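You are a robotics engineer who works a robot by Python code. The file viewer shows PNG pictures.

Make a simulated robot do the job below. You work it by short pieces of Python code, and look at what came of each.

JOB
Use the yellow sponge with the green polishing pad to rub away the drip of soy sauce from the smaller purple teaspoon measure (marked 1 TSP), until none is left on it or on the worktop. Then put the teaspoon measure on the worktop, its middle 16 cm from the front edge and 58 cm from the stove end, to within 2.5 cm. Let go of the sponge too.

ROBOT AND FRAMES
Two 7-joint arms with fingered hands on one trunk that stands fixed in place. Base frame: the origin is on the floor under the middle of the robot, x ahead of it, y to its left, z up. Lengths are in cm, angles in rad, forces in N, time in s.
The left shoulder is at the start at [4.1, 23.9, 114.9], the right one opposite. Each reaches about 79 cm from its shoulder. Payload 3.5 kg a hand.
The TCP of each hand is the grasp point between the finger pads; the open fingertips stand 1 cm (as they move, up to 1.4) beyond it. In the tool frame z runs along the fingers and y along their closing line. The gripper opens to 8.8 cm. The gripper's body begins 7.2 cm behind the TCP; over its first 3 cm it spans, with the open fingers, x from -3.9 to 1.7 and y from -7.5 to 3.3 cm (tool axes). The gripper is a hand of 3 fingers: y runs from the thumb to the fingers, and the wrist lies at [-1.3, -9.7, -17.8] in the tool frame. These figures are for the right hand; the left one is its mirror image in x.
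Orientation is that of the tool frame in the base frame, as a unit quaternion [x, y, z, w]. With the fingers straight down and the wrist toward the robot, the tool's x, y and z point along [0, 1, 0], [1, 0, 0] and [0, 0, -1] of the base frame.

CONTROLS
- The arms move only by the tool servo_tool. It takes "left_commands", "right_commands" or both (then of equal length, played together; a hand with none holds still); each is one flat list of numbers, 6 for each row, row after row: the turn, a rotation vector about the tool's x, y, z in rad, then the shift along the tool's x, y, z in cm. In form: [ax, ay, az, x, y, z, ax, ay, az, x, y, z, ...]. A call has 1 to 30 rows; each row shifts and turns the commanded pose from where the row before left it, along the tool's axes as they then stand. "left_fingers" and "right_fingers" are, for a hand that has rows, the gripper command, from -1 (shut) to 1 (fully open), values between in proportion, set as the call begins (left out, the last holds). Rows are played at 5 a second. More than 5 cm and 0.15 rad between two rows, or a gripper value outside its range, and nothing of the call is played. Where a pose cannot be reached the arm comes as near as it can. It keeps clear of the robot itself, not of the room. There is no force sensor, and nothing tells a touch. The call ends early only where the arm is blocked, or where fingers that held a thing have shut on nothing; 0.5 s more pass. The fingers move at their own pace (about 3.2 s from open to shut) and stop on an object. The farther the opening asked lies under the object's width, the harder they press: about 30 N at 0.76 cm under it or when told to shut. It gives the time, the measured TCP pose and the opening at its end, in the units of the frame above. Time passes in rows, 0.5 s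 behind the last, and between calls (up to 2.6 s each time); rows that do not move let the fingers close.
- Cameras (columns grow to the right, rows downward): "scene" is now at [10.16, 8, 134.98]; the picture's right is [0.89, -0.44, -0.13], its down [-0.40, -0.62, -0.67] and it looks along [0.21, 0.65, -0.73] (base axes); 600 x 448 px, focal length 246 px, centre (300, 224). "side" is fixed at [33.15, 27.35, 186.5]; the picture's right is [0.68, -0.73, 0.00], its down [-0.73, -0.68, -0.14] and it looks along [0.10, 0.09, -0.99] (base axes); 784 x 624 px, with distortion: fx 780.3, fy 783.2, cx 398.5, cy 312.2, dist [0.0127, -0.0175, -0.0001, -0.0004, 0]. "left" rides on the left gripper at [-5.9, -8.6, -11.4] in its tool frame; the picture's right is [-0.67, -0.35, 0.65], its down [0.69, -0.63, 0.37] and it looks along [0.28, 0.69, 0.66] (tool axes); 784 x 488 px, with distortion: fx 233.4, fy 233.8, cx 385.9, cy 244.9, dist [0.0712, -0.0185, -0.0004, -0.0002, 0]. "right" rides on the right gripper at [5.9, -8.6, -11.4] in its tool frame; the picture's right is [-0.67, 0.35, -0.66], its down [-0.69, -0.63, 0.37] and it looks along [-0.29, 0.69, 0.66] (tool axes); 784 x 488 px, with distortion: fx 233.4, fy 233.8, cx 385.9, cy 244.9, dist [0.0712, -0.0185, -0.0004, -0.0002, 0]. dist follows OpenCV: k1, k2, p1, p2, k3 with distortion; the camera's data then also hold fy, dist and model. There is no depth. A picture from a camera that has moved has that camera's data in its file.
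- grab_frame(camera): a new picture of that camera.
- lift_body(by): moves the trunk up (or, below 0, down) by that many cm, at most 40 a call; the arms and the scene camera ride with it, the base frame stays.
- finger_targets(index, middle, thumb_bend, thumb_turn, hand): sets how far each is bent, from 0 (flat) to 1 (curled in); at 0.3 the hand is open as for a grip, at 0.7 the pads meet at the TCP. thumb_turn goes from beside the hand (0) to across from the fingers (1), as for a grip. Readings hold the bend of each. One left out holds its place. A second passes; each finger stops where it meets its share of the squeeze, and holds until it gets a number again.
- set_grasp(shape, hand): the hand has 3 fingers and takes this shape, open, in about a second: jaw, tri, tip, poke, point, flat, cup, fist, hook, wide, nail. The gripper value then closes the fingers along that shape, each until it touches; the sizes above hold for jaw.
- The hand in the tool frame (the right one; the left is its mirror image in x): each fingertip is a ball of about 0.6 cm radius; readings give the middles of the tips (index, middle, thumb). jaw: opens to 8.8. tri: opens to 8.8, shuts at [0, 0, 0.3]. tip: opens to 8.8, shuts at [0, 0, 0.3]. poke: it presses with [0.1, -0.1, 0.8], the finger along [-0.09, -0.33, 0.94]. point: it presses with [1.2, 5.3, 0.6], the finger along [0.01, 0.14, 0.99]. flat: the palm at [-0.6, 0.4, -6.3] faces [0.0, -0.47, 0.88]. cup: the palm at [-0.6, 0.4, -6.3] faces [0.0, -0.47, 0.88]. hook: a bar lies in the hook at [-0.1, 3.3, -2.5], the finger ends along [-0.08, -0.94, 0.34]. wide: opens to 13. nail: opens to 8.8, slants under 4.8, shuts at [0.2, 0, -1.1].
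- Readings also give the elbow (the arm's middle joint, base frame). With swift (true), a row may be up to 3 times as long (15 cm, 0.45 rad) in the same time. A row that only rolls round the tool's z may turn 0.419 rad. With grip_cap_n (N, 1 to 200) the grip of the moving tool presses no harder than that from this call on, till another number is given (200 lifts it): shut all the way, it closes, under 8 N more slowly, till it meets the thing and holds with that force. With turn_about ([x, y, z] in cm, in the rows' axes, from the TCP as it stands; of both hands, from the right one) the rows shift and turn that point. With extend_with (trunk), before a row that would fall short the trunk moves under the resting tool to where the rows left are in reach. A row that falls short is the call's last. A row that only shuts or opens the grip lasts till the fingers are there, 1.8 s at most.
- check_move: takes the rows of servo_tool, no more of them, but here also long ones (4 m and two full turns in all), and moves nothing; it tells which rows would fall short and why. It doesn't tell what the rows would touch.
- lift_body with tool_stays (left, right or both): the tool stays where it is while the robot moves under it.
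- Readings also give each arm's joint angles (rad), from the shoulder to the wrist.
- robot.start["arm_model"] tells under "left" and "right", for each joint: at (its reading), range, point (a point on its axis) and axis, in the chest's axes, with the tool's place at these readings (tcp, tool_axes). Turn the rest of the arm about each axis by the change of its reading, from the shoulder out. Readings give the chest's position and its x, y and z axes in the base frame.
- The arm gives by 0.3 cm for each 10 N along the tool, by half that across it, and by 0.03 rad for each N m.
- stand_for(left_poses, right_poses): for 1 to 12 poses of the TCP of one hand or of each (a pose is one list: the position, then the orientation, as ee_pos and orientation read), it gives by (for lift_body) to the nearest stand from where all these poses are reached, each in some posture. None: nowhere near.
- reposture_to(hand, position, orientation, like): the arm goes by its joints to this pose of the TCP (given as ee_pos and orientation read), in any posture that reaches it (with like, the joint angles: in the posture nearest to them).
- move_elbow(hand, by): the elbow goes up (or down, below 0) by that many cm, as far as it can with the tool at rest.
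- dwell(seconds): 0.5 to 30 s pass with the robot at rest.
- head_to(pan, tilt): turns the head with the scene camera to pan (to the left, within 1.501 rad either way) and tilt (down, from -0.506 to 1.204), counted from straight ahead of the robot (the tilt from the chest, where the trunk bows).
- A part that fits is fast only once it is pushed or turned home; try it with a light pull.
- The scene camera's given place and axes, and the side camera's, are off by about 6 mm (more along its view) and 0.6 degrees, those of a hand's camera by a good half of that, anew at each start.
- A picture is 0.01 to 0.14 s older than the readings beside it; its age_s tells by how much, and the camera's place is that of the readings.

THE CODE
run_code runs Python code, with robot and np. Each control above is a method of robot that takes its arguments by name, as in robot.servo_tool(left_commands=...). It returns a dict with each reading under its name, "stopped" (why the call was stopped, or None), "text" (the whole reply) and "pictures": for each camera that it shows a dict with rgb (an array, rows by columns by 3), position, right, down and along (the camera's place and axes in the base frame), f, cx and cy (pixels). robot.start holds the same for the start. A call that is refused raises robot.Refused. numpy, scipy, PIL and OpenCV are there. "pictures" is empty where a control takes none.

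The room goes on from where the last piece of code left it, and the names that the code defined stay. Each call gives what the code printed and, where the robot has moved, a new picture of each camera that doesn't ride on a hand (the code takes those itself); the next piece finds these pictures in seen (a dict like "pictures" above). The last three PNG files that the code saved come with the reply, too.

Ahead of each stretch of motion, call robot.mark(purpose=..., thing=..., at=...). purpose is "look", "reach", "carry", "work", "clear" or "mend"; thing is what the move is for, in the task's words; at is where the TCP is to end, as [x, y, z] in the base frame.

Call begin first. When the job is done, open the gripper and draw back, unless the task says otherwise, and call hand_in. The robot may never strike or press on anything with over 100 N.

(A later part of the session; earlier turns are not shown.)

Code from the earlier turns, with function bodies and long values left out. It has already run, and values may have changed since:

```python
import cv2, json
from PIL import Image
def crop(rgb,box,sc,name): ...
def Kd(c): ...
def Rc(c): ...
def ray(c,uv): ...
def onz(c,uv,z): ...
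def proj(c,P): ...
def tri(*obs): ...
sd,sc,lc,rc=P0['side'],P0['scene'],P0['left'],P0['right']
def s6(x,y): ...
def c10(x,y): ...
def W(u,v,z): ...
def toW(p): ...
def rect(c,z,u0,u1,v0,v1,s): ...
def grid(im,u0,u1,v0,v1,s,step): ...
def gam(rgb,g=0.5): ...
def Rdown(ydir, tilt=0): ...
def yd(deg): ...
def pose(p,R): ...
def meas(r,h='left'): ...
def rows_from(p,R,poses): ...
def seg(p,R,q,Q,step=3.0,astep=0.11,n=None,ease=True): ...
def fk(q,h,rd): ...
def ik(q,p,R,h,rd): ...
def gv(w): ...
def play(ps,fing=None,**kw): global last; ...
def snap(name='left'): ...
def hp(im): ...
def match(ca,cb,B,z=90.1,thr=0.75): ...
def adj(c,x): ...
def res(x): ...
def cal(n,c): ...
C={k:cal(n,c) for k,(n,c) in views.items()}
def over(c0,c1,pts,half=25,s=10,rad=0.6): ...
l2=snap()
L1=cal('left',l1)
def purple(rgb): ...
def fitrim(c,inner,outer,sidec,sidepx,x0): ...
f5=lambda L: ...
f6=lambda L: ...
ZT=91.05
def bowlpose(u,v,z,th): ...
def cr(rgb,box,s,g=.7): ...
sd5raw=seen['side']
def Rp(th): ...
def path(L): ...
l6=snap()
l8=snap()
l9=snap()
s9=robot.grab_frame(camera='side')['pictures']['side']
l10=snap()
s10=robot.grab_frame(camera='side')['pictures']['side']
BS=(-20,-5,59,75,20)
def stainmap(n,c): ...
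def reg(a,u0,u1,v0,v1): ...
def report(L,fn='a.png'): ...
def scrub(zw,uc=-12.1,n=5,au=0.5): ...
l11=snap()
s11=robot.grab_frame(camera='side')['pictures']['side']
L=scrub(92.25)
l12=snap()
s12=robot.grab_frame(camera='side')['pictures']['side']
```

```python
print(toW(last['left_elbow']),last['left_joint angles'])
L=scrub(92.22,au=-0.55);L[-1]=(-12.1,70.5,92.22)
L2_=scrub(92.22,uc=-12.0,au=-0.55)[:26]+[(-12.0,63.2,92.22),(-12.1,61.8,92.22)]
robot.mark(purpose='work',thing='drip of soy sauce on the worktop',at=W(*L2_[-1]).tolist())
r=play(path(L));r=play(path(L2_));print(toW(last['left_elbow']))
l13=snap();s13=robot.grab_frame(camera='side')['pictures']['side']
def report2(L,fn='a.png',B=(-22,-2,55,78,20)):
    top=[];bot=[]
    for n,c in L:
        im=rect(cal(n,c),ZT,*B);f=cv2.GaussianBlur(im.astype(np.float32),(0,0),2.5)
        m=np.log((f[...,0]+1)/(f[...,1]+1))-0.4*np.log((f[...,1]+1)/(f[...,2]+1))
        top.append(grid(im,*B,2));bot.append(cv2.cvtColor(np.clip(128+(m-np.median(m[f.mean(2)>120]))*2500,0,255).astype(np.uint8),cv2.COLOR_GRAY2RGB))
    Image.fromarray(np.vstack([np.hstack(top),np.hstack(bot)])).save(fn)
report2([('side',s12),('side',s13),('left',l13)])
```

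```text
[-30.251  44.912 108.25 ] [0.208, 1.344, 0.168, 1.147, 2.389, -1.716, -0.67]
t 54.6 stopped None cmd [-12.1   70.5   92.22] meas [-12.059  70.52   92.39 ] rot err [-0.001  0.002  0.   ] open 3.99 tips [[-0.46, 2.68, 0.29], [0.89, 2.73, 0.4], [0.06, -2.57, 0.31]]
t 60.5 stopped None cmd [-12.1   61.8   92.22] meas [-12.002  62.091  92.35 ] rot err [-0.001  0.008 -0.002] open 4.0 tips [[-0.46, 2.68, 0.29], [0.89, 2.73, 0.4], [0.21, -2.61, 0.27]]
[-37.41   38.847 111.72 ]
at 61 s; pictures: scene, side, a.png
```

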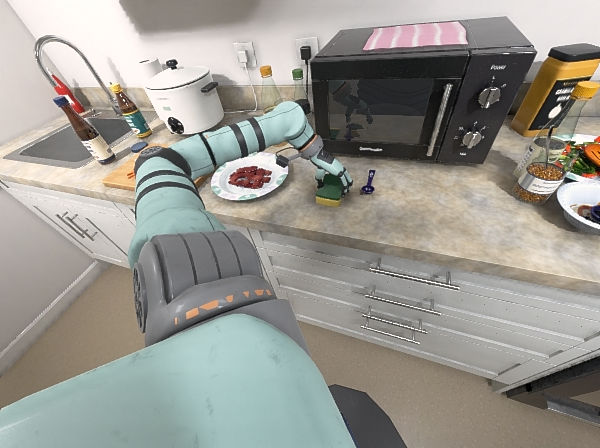

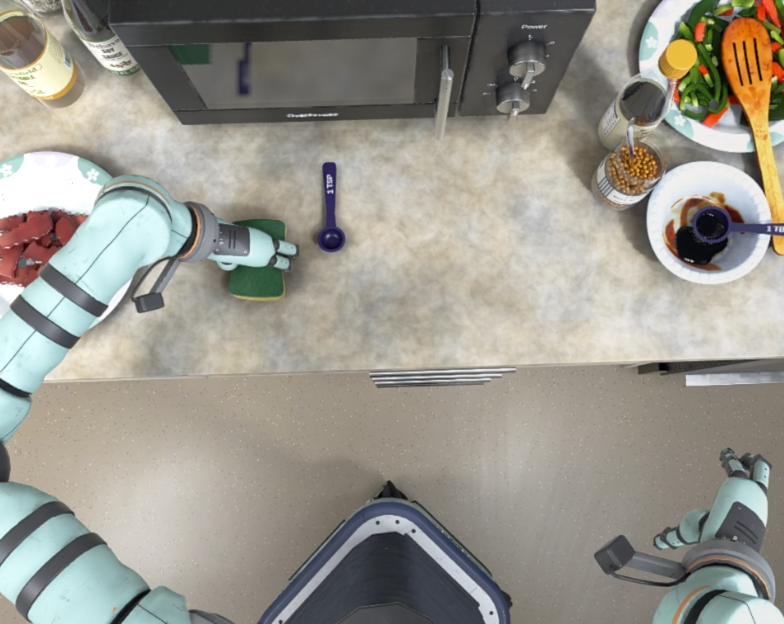

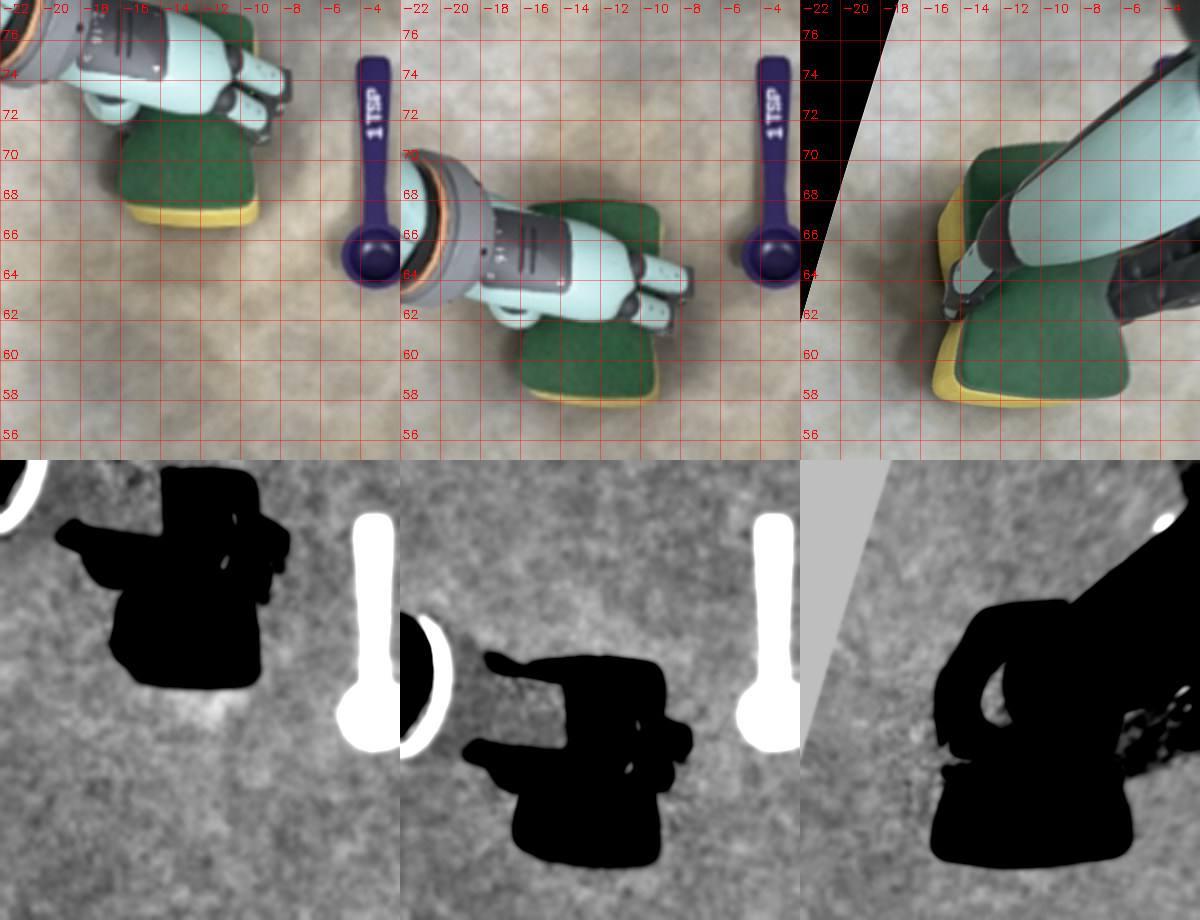

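```python
L=[(-12.1+0.55*np.sin(2*np.pi*i/6),67.1-3.5*np.cos(2*np.pi*i/6),92.22) for i in range(1,28)];L=[(-12.1,63.2,92.22)]+L;L[-1]=(-12.1,71.4,92.22)
robot.mark(purpose='work',thing='drip of soy sauce on the worktop',at=W(*L[-1]).tolist())
r=play(path(L))
def avg(name,n=6):
    cs=[robot.grab_frame(camera=name)['pictures'][name] for i in range(n)];c=dict(cs[-1]);c['rgb']=np.mean([k['rgb'] for k in cs],0).round().astype(np.uint8);return c
l14=avg('left');s14=avg('side')
report([('left',l12),('left',l14),('side',s12),('side',s14)],'b.png')
report2([('left',l12),('left',l14),('side',s14)])
```

```text
t 66.6 stopped None cmd [-12.1   71.4   92.22] meas [-12.068  71.418  92.3  ] rot err [-0.001  0.002  0.   ] open 4.01 tips [[-0.41, 2.55, 0.36], [0.89, 2.73, 0.4], [-0.02, -2.67, 0.28]]
left stain [158.324 149.492 130.553] bg [172.317 167.558 148.637] idx 0.0223
left stain [158.475 153.561 135.104] bg [168.13  163.453 145.213] idx -0.001
side stain [141.148 129.426 110.758] bg [149.716 140.217 119.697] idx 0.0217
side stain [141.68  133.162 114.734] bg [143.281 134.298 114.52 ] idx 0.0013
at 67 s; pictures: scene, side, b.png, a.png
```

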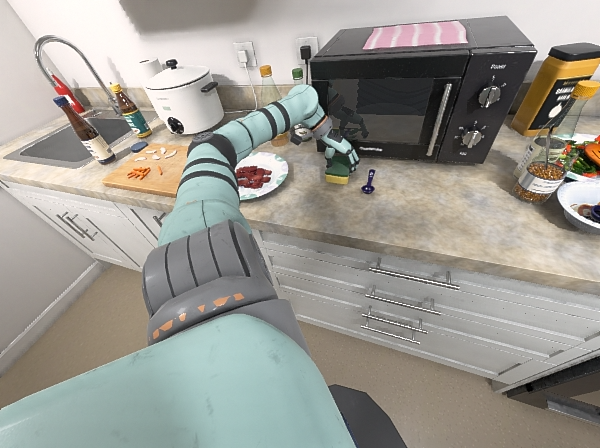

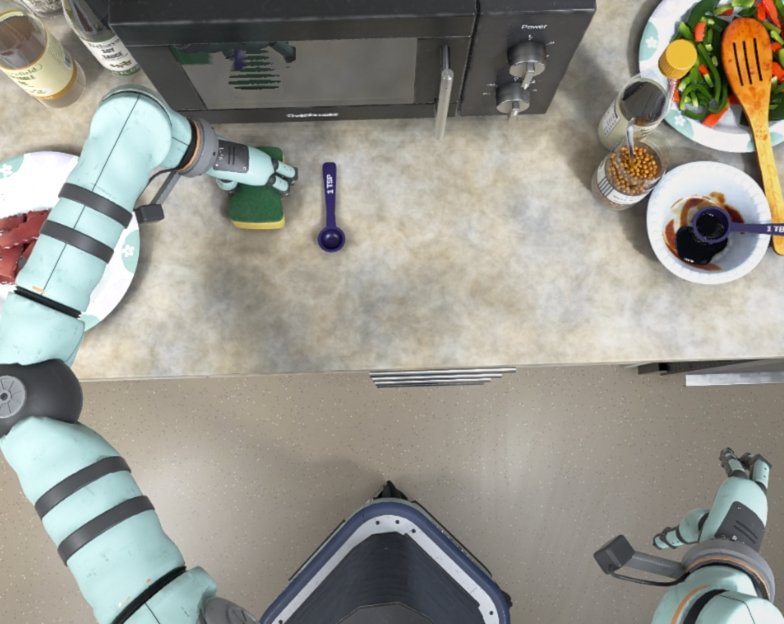

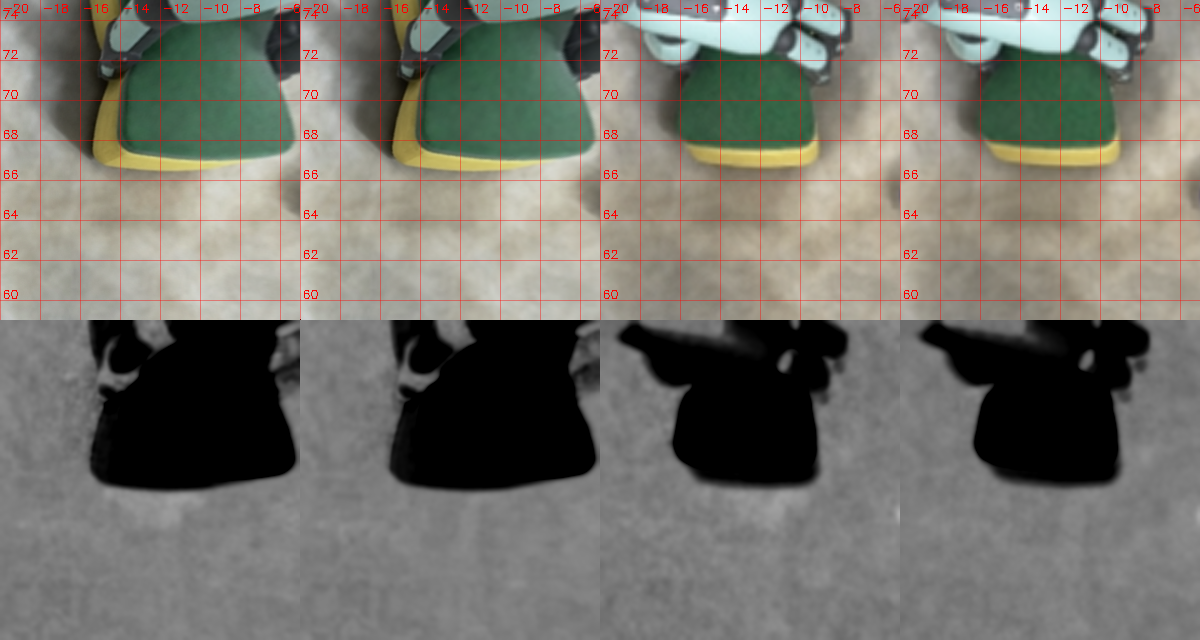

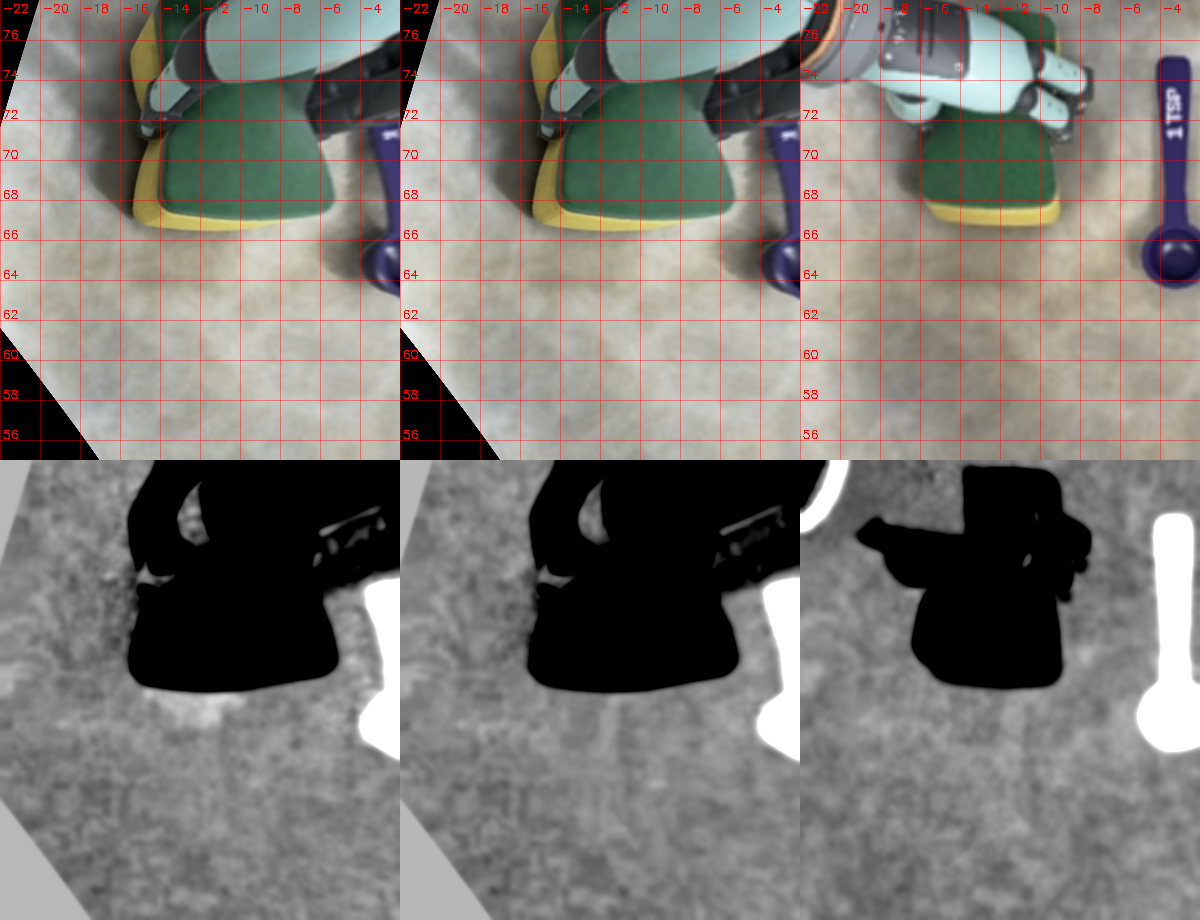

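```python
L=[(-12.2,71.3,93.0),(-13.1,70.6,93.8),(-14.9,69.2,94.3),(-17,67.6,94.4),(-18.9,66.1,94.1),(-20.1,65.2,93.5),(-20.6,64.8,92.9),(-20.6,64.8,92.5)]
robot.mark(purpose='carry',thing='sponge, back to its place',at=W(*L[-1]).tolist())
r=play(path(L))
l15=avg('left');s15=avg('side',10)
report2([('side',sd5raw),('side',s15),('left',l15)])
crop(s15['rgb'],(190,140,370,310),6,'b.png')
crop(gam(l15['rgb'],0.8),(300,130,660,470),3,'c.png')
```

```text
t 68.6 stopped None cmd [-20.6  64.8  92.5] meas [-20.591  64.82   92.66 ] rot err [ 0.     0.004 -0.   ] open 3.98 tips [[-0.48, 2.66, 0.3], [0.89, 2.73, 0.4], [-0.02, -2.67, 0.28]]
at 69 s; pictures: scene, side, a.png, b.png, c.png
```

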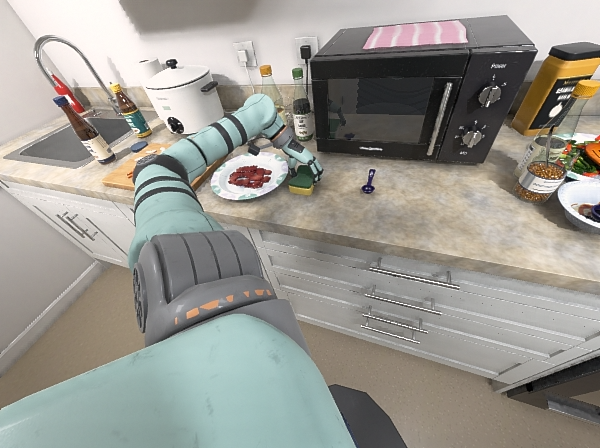

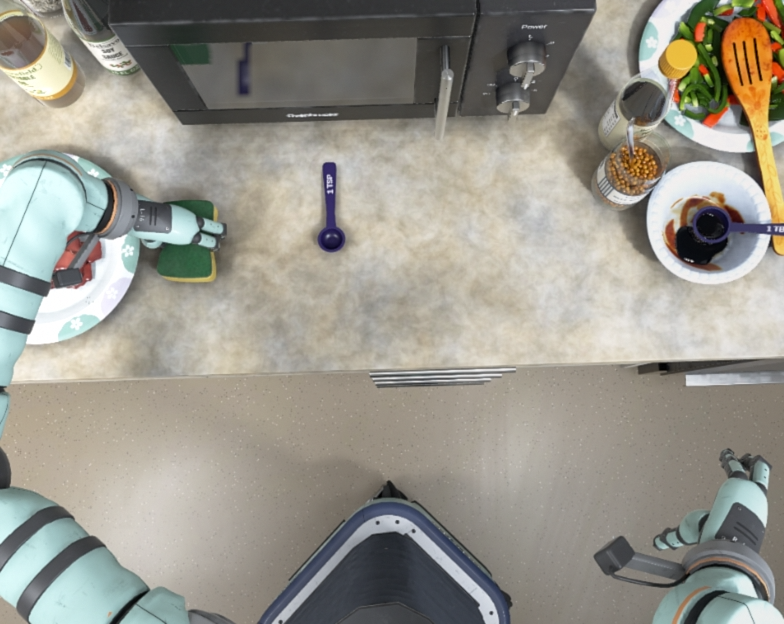

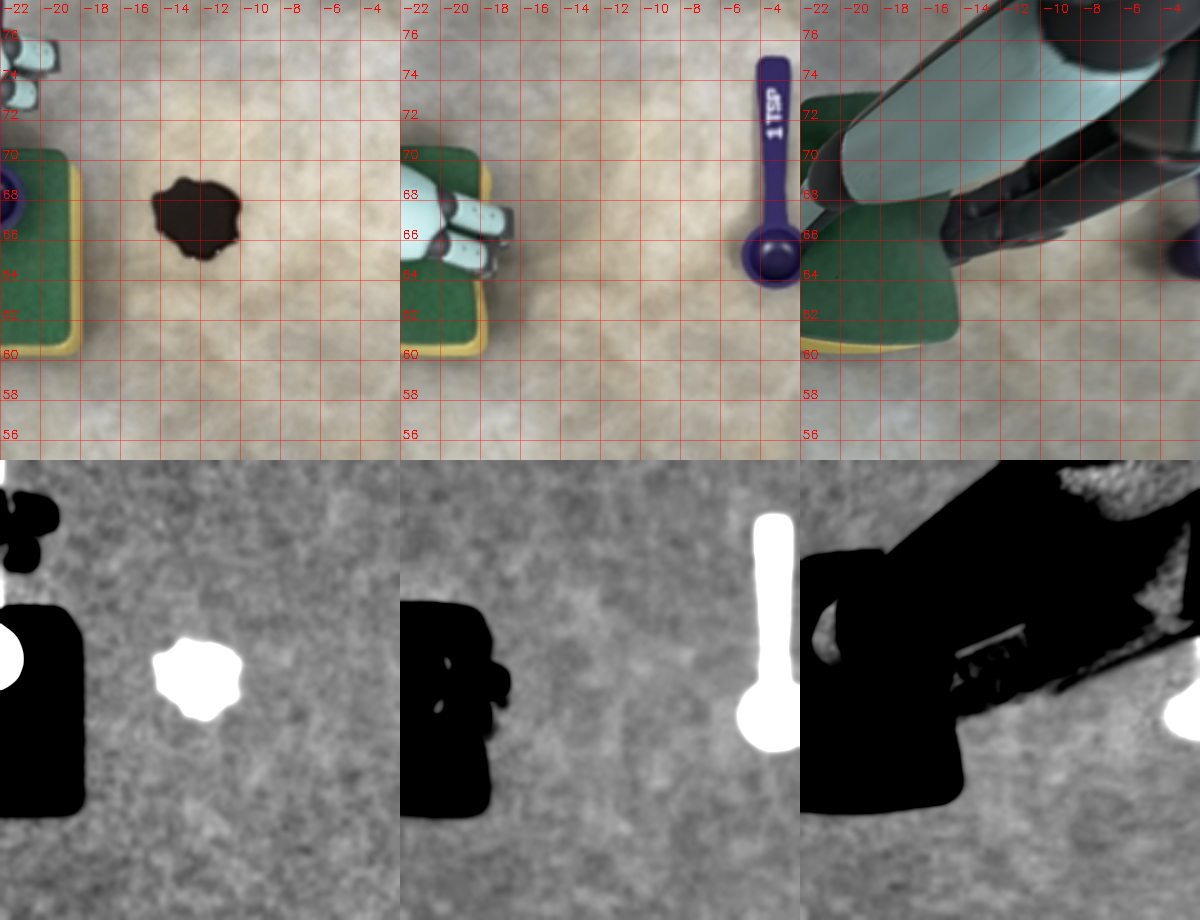

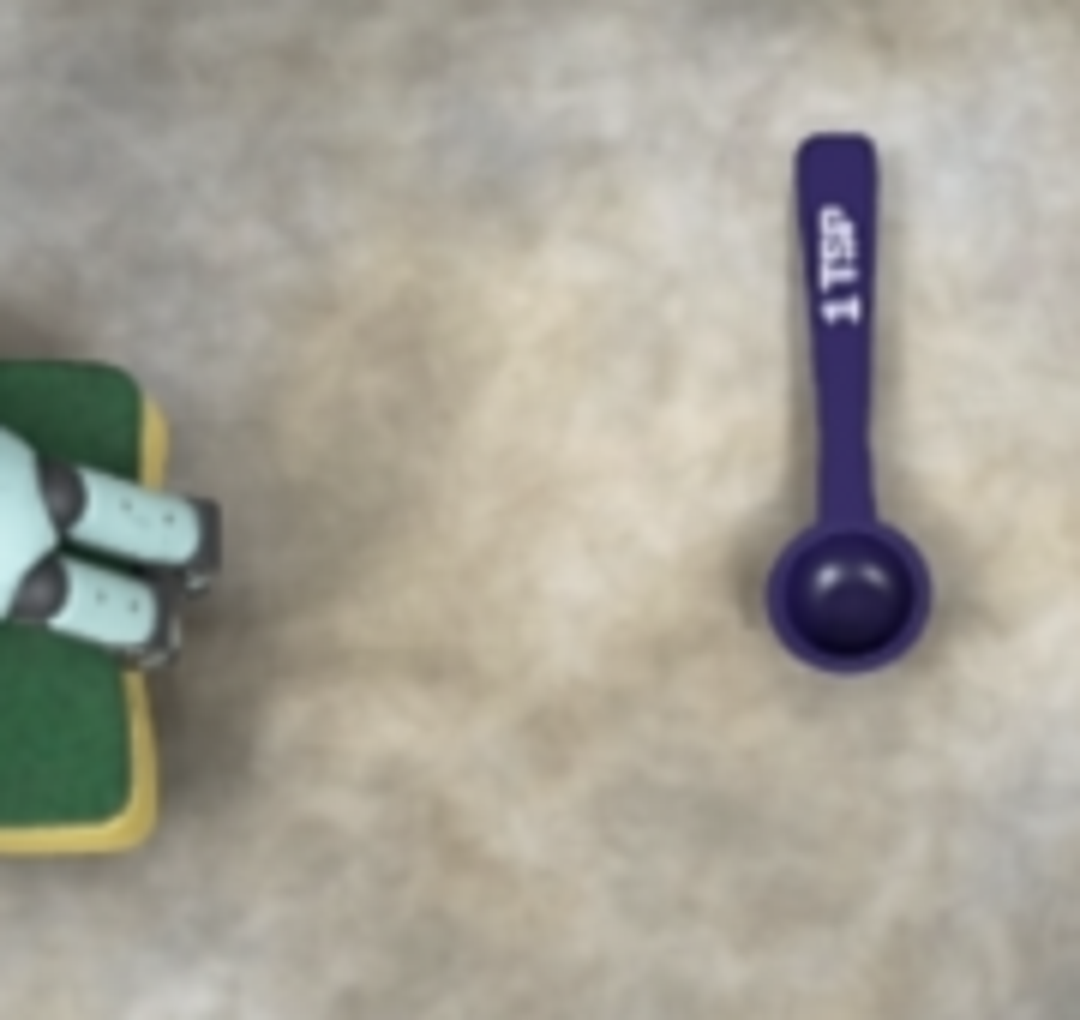

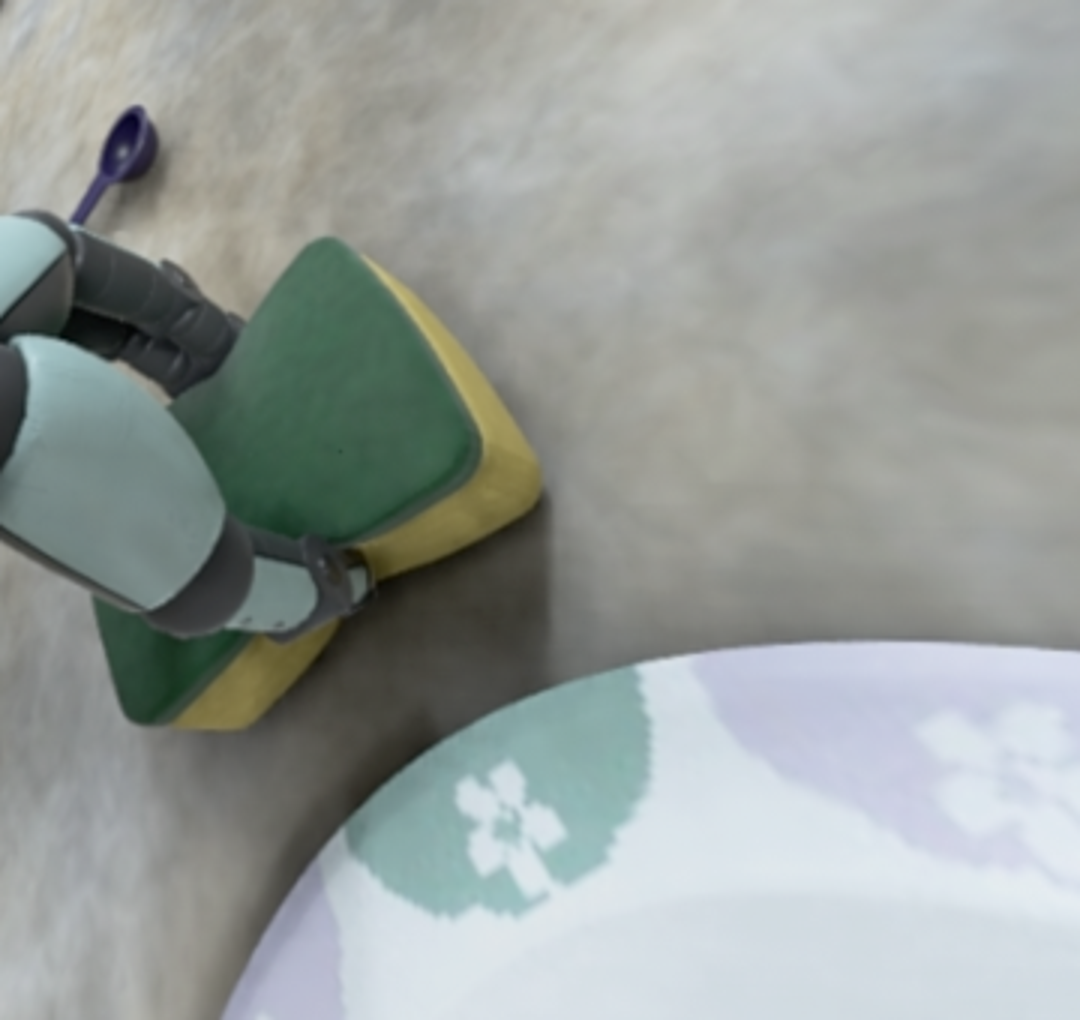

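```python
top=[];bot=[]
for c,ctr in ((l2,(455,232)),(l6,(471,248)),(l14,(411,160)),(l15,(343,178))):
    hw=35 if c is not l15 else 20
    box=(ctr[0]-hw,ctr[1]-hw,ctr[0]+hw,ctr[1]+hw)
    im=np.array(Image.fromarray(c['rgb']).crop(box).resize((385,385),Image.BICUBIC)).astype(np.float32)
    top.append(np.clip(im*2.4,0,255).astype(np.uint8))
    f=cv2.GaussianBlur(im,(0,0),4);hue=(f[...,0]-f[...,1])/np.maximum(f[...,2]-f[...,1],3)
    bot.append(cv2.applyColorMap(np.clip(hue*255,0,255).astype(np.uint8),cv2.COLORMAP_JET)[...,::-1])
Image.fromarray(np.vstack([np.hstack(top),np.hstack(bot)])).save('a.png')
def spoon(c,u0,u1,v0=55,v1=79):
    c=cal('side',c);o=[]
    for z in (92.43,91.35):
        B=(u0,u1,v0,v1,20);im=rect(c,z,*B);m=purple(im);cn=max(cv2.findContours(m,0,1)[0],key=cv2.contourArea)[:,0]
        P=np.c_[u0+cn[:,0]/20,v1-cn[:,1]/20]
        if z>92:
            q=P[P[:,1]<P[:,1].min()+3];o.append(((q[:,0].min()+q[:,0].max())/2,P[:,1].min()))
        else:
            q=P[P[:,1]>P[:,1].max()-1.2];o.append(((q[:,0].min()+q[:,0].max())/2,P[:,1].max()))
    o=np.array(o);return o,o.mean(0)
print('start',spoon(sd,-17.5,-10));print('now',spoon(s15,-8,2))
```

```text
start (array([[-13.8 ,  63.95],
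       [-13.95,  75.6 ]]), array([-13.875,  69.775]))
now (array([[-3.125, 63.4  ],
       [-3.325, 75.05 ]]), array([-3.225, 69.225]))
at 69 s; pictures: a.png
```

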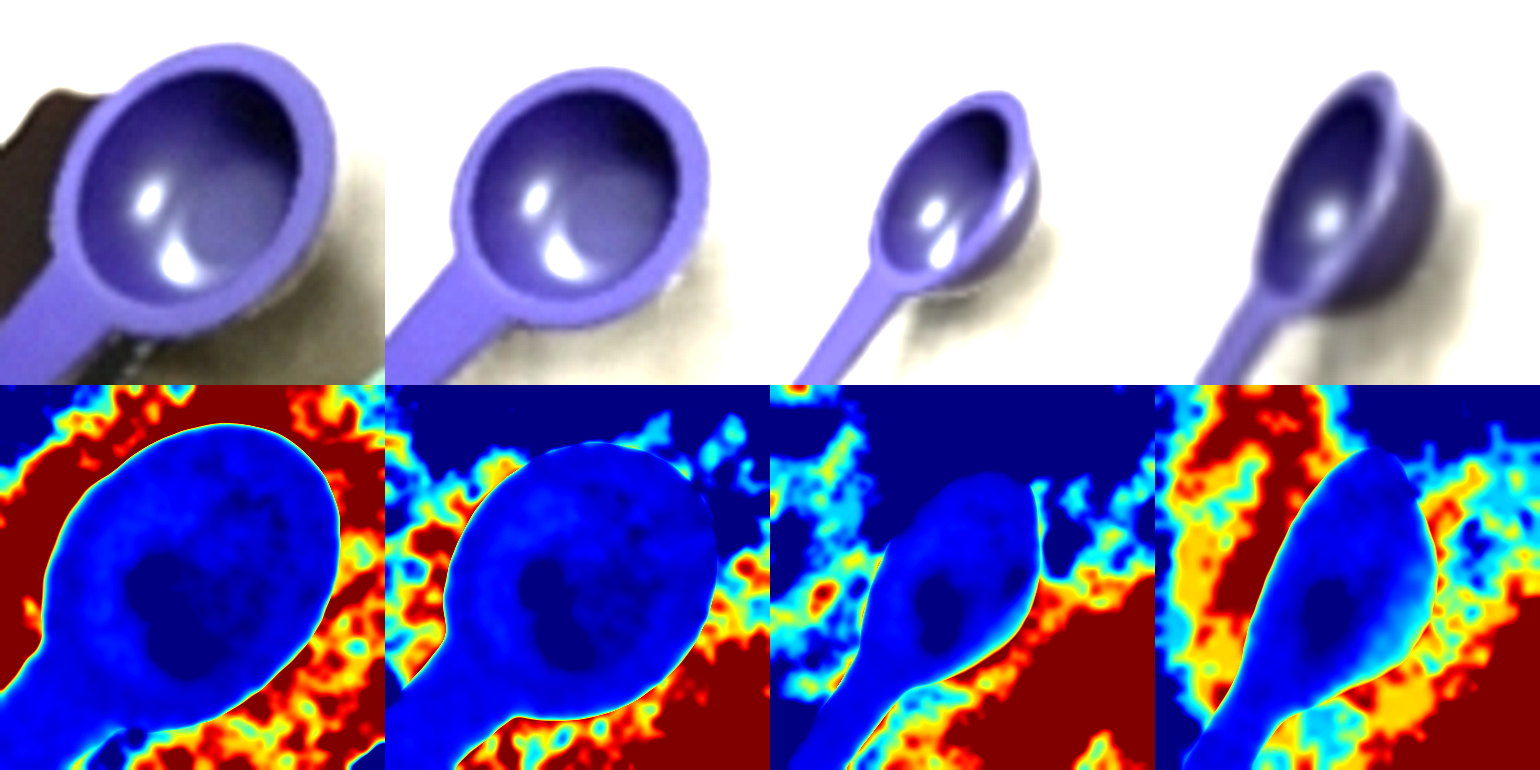

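```python
robot.mark(purpose='clear',thing='sponge',at=W(-20.6,64.8,95.8).tolist())
r=play(path([(-20.6,64.8,z) for z in (92.5,92.55,92.6,92.7,92.8,93.0,93.8,94.8,95.8)]),gv(7.6))
robot.mark(purpose='reach',thing='purple teaspoon measure',at=W(-3.3,70.25,92.0).tolist())
r=play(path([(-19.7,65.1,96.4),(-17.8,65.7,96.7),(-15.2,66.5,96.8),(-12.3,67.4,96.7),(-9.4,68.3,96.4),(-6.8,69.1,96.0),(-4.8,69.8,95.4),(-3.7,70.15,94.7),(-3.3,70.25,93.9),(-3.3,70.25,93.2),(-3.3,70.25,92.7)]),gv(2.8))
l16=avg('left');s16=avg('side',3)
report2([('left',l6),('left',l16)])
crop(gam(l16['rgb'],0.8),(300,130,700,488),3,'b.png')
```

```text
t 71.2 stopped None cmd [-20.6  64.8  95.8] meas [-20.499  64.785  95.81 ] rot err [-0.001  0.002 -0.   ] open 7.57 tips [[-0.52, 4.41, 0.32], [0.88, 4.37, 0.27], [0.06, -4.53, 0.26]]
t 73.6 stopped None cmd [-3.3  70.25 92.7 ] meas [-3.361 70.281 92.68 ] rot err [0. 0. 0.] open 2.75 tips [[-0.5, 2.04, 0.3], [0.95, 1.99, 0.28], [0.02, -2.03, 0.29]]
at 74 s; pictures: scene, side, a.png, b.png
```

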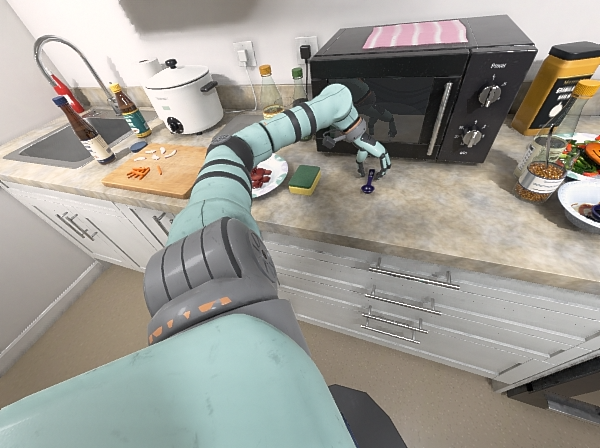

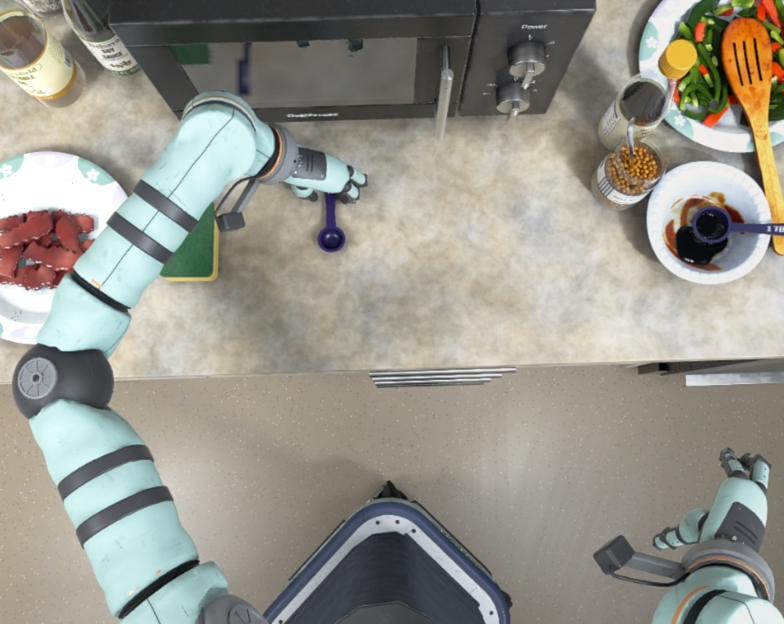

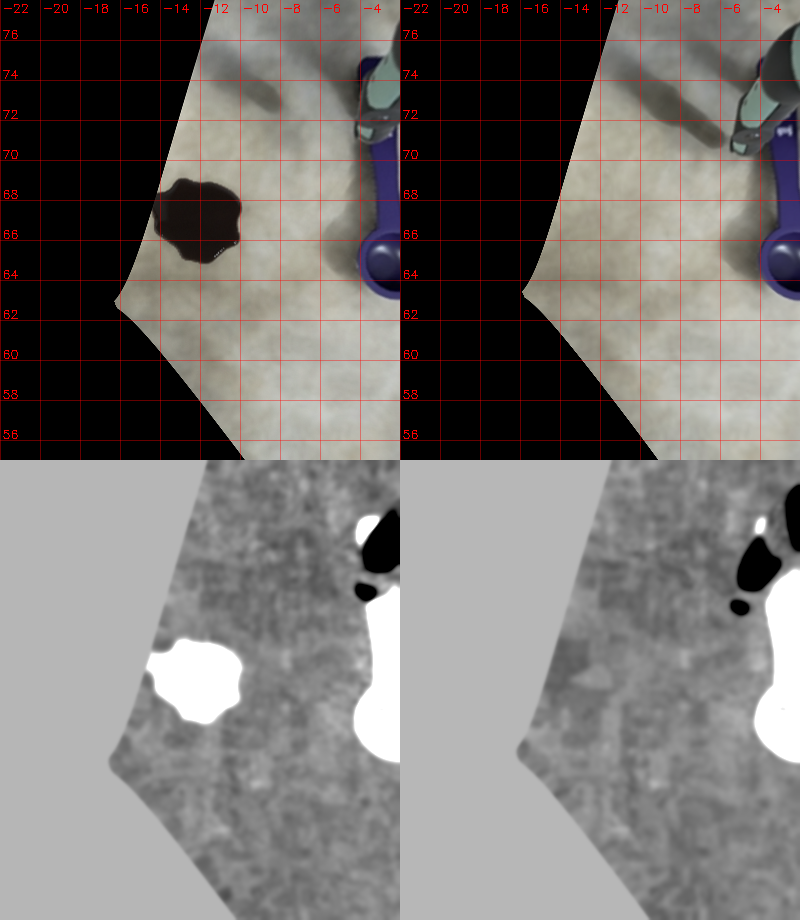

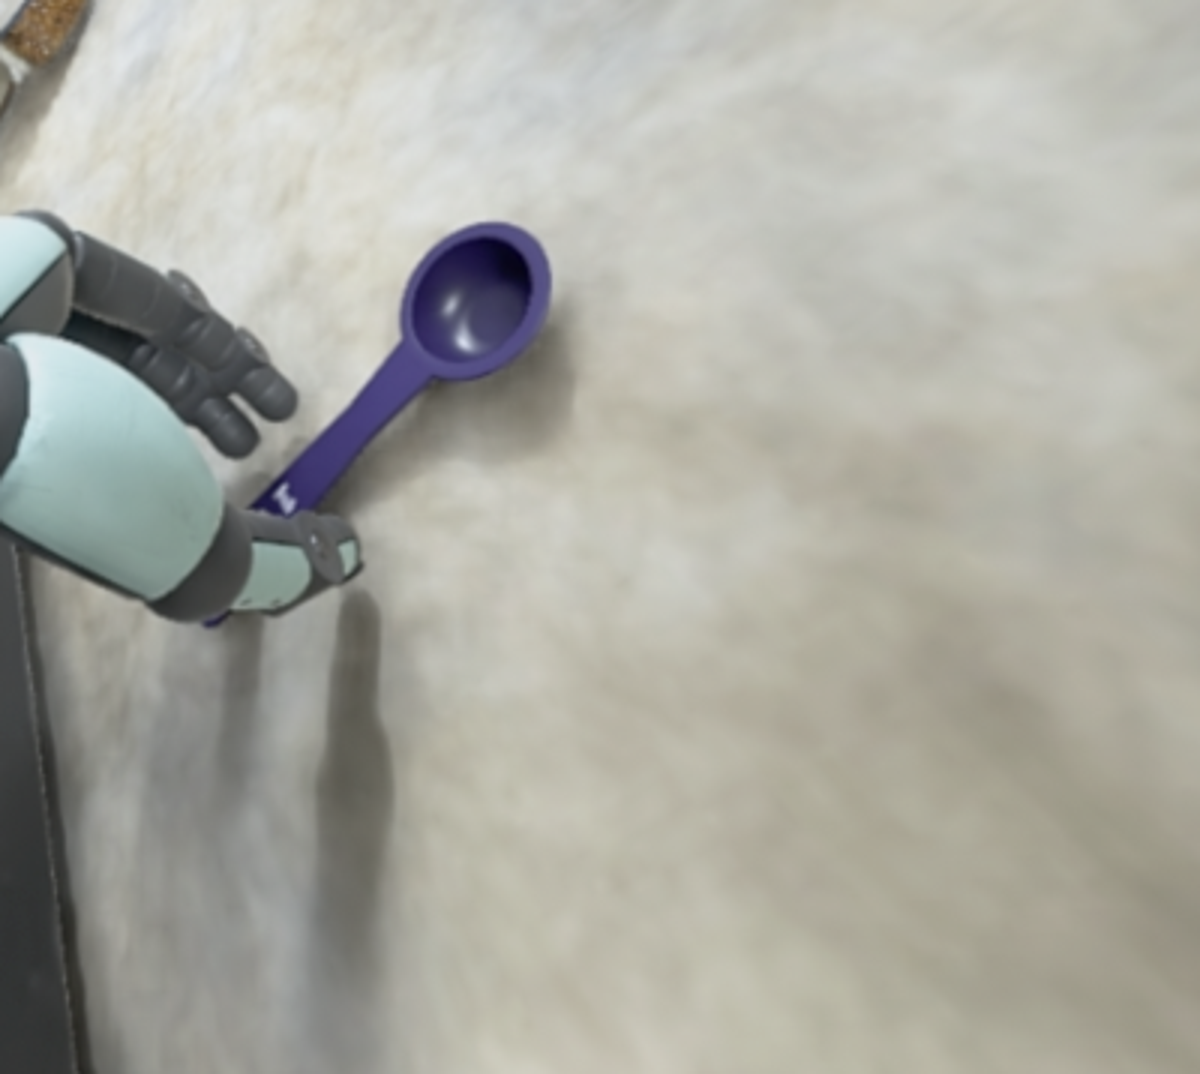

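```python
B=(48,68,44,68,18)
row1=np.hstack([grid(rect(c,ZT,*B),*B,2) for c in (C['rc'],C['lc'],L1,cal('left',l6))])
B=(-8,12,44,56,18)
row2=np.hstack([grid(rect(c,ZT,*B),*B,2) for c in (cal('side',s15),C['lc'],L1,cal('left',l6))])
Image.fromarray(np.vstack([row1,row2])).save('a.png')
```

```text
at 74 s; pictures: a.png
```

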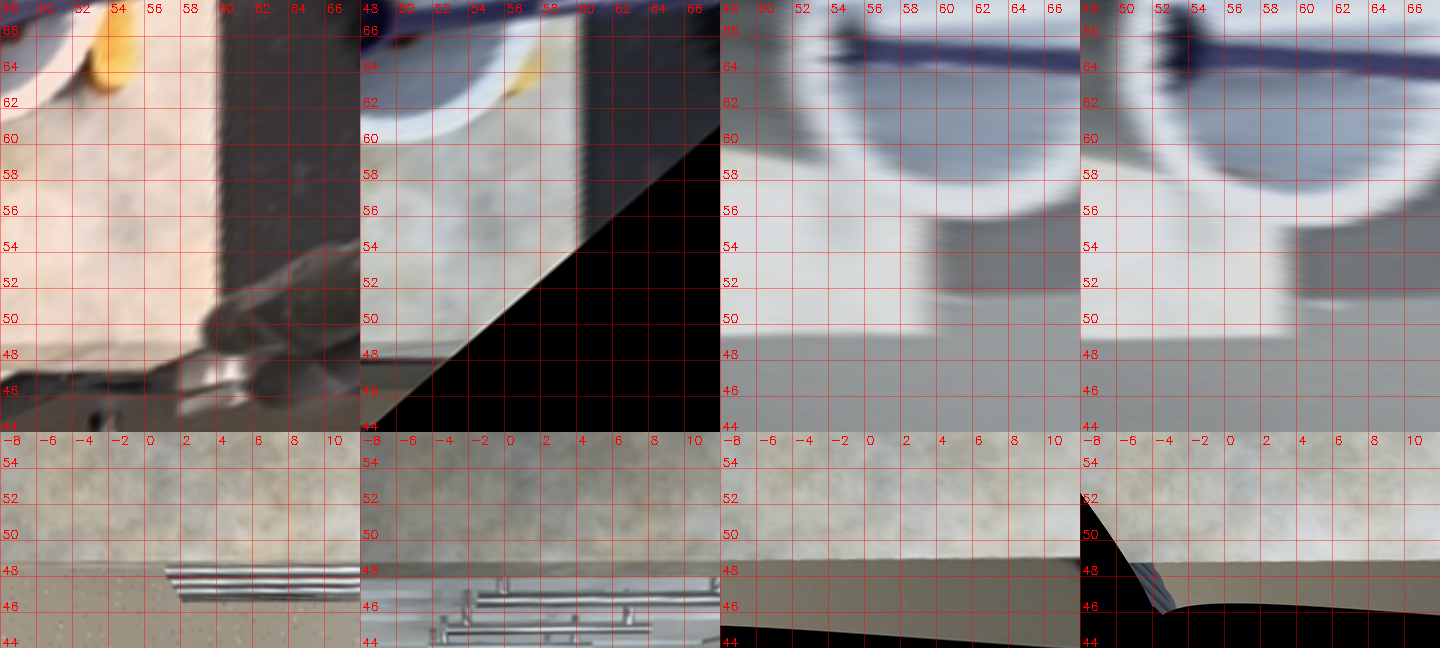

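```python
robot.mark(purpose='reach',thing='purple teaspoon measure',at=W(-3.3,70.25,92.03).tolist())
r=play(path([(-3.27,70.25,92.25),(-3.27,70.25,92.03)]))
r=play(path([(-3.27,70.25,92.03)]*4),-1,grip_cap_n=12)
if 0.6<r['left_opening']<1.7:
    robot.mark(purpose='carry',thing='purple teaspoon measure',at=W(2.05,66.0,92.15).tolist())
    r=play(path([(-3.27,70.25,92.6),(-3.1,70.1,93.4),(-2.2,69.4,94.0),(-0.8,68.3,94.2),(0.6,67.15,94.0),(1.6,66.35,93.5),(2.0,66.05,92.9),(2.05,66,92.45),(2.05,66,92.15)]))
l17=snap();crop(gam(l17['rgb'],0.8),(300,130,700,488),3,'b.png')
```

```text
t 74.5 stopped None cmd [-3.27 70.25 92.03] meas [-3.269 70.245 92.12 ] rot err [-0.001  0.002  0.   ] open 2.74 tips [[-0.5, 2.04, 0.3], [0.95, 1.99, 0.28], [0.02, -2.03, 0.29]]
t 76.4 stopped None cmd [-3.27 70.25 92.03] meas [-3.262 70.253 92.13 ] rot err [-0.001  0.002  0.   ] open 0.97 tips [[-0.5, 1.16, 0.28], [1.04, 1.06, 0.19], [-0.01, -1.21, 0.32]]
t 78.7 stopped None cmd [ 2.05 66.   92.15] meas [ 2.225 65.956 92.54 ] rot err [-0.005  0.002 -0.002] open 0.66 tips [[-0.52, 0.23, 0.16], [0.93, 0.53, 0.14], [0.07, -0.2, 0.05]]
at 79 s; pictures: scene, side, b.png
```

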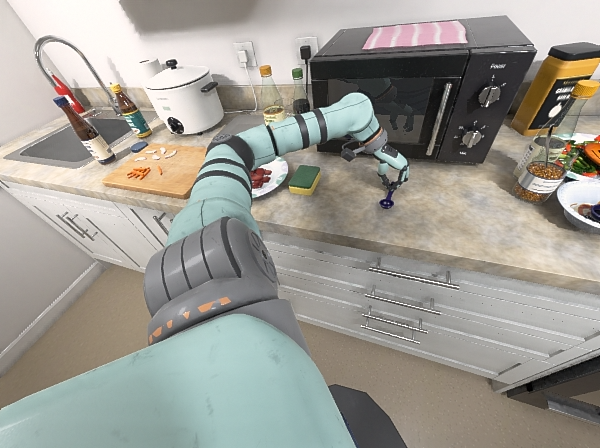

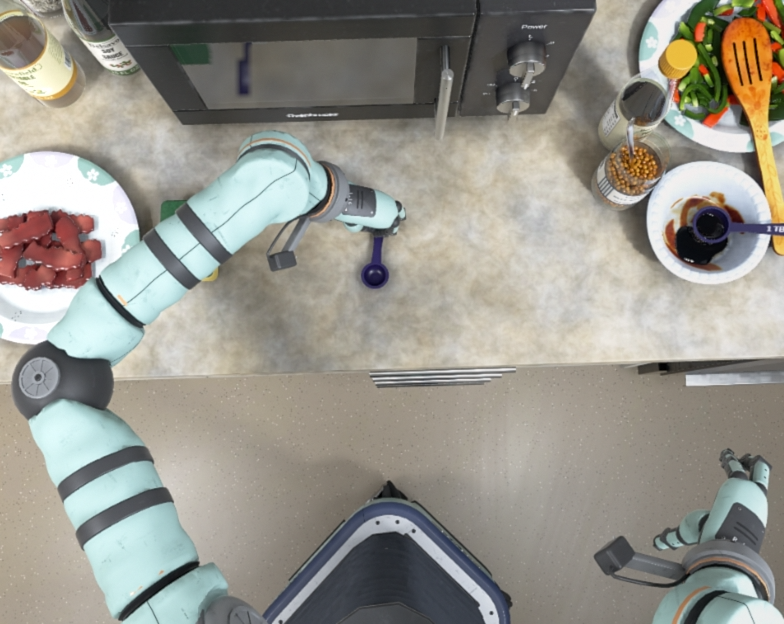

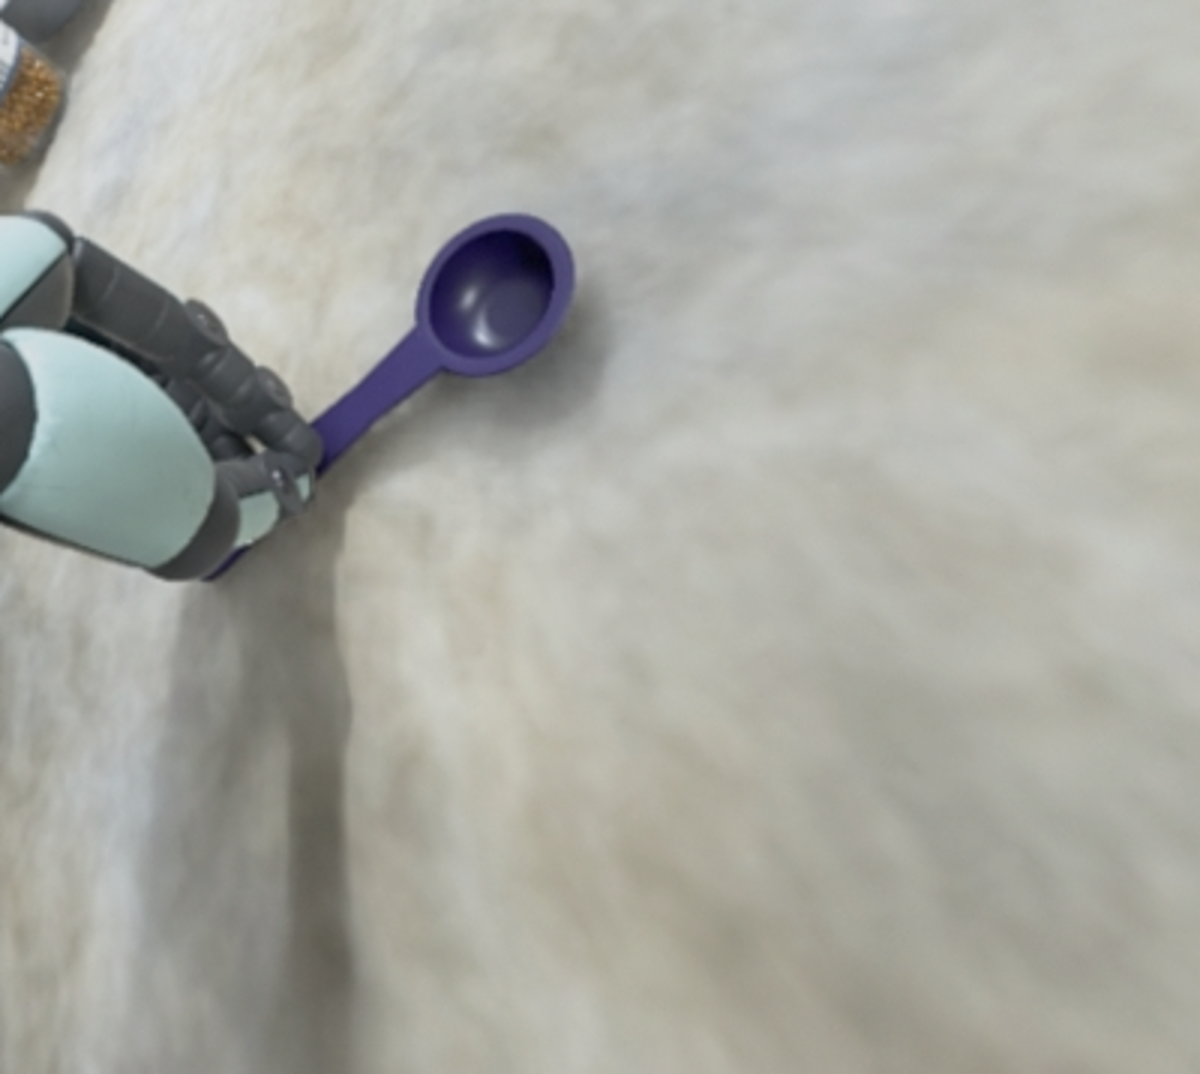

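```python
print('bowl',toW(onz(cal('side',seen['side']),(374.7,275.3),92.43)))
robot.mark(purpose='clear',thing='purple teaspoon measure',at=W(2.05,66,96).tolist())
r=play(path([(2.1,66,92.6),(2.1,66,93.0)]))
l18=snap();crop(gam(l18['rgb'],0.8),(300,130,700,488),3,'b.png')
```

```text
bowl [ 2.178 60.203 92.43 ]
t 79.9 stopped stopped in row 1 (left hand): the held thing left the tool; the commanded pose is now the measured one cmd [ 2.1 66.  93. ] meas [ 2.02  66.033 92.64 ] rot err [0.001 0.003 0.   ] open 0.54 tips [[-0.45, 0.43, 0.19], [0.93, 0.53, 0.14], [0.07, -0.2, 0.05]]
at 80 s; pictures: scene, side, b.png
```

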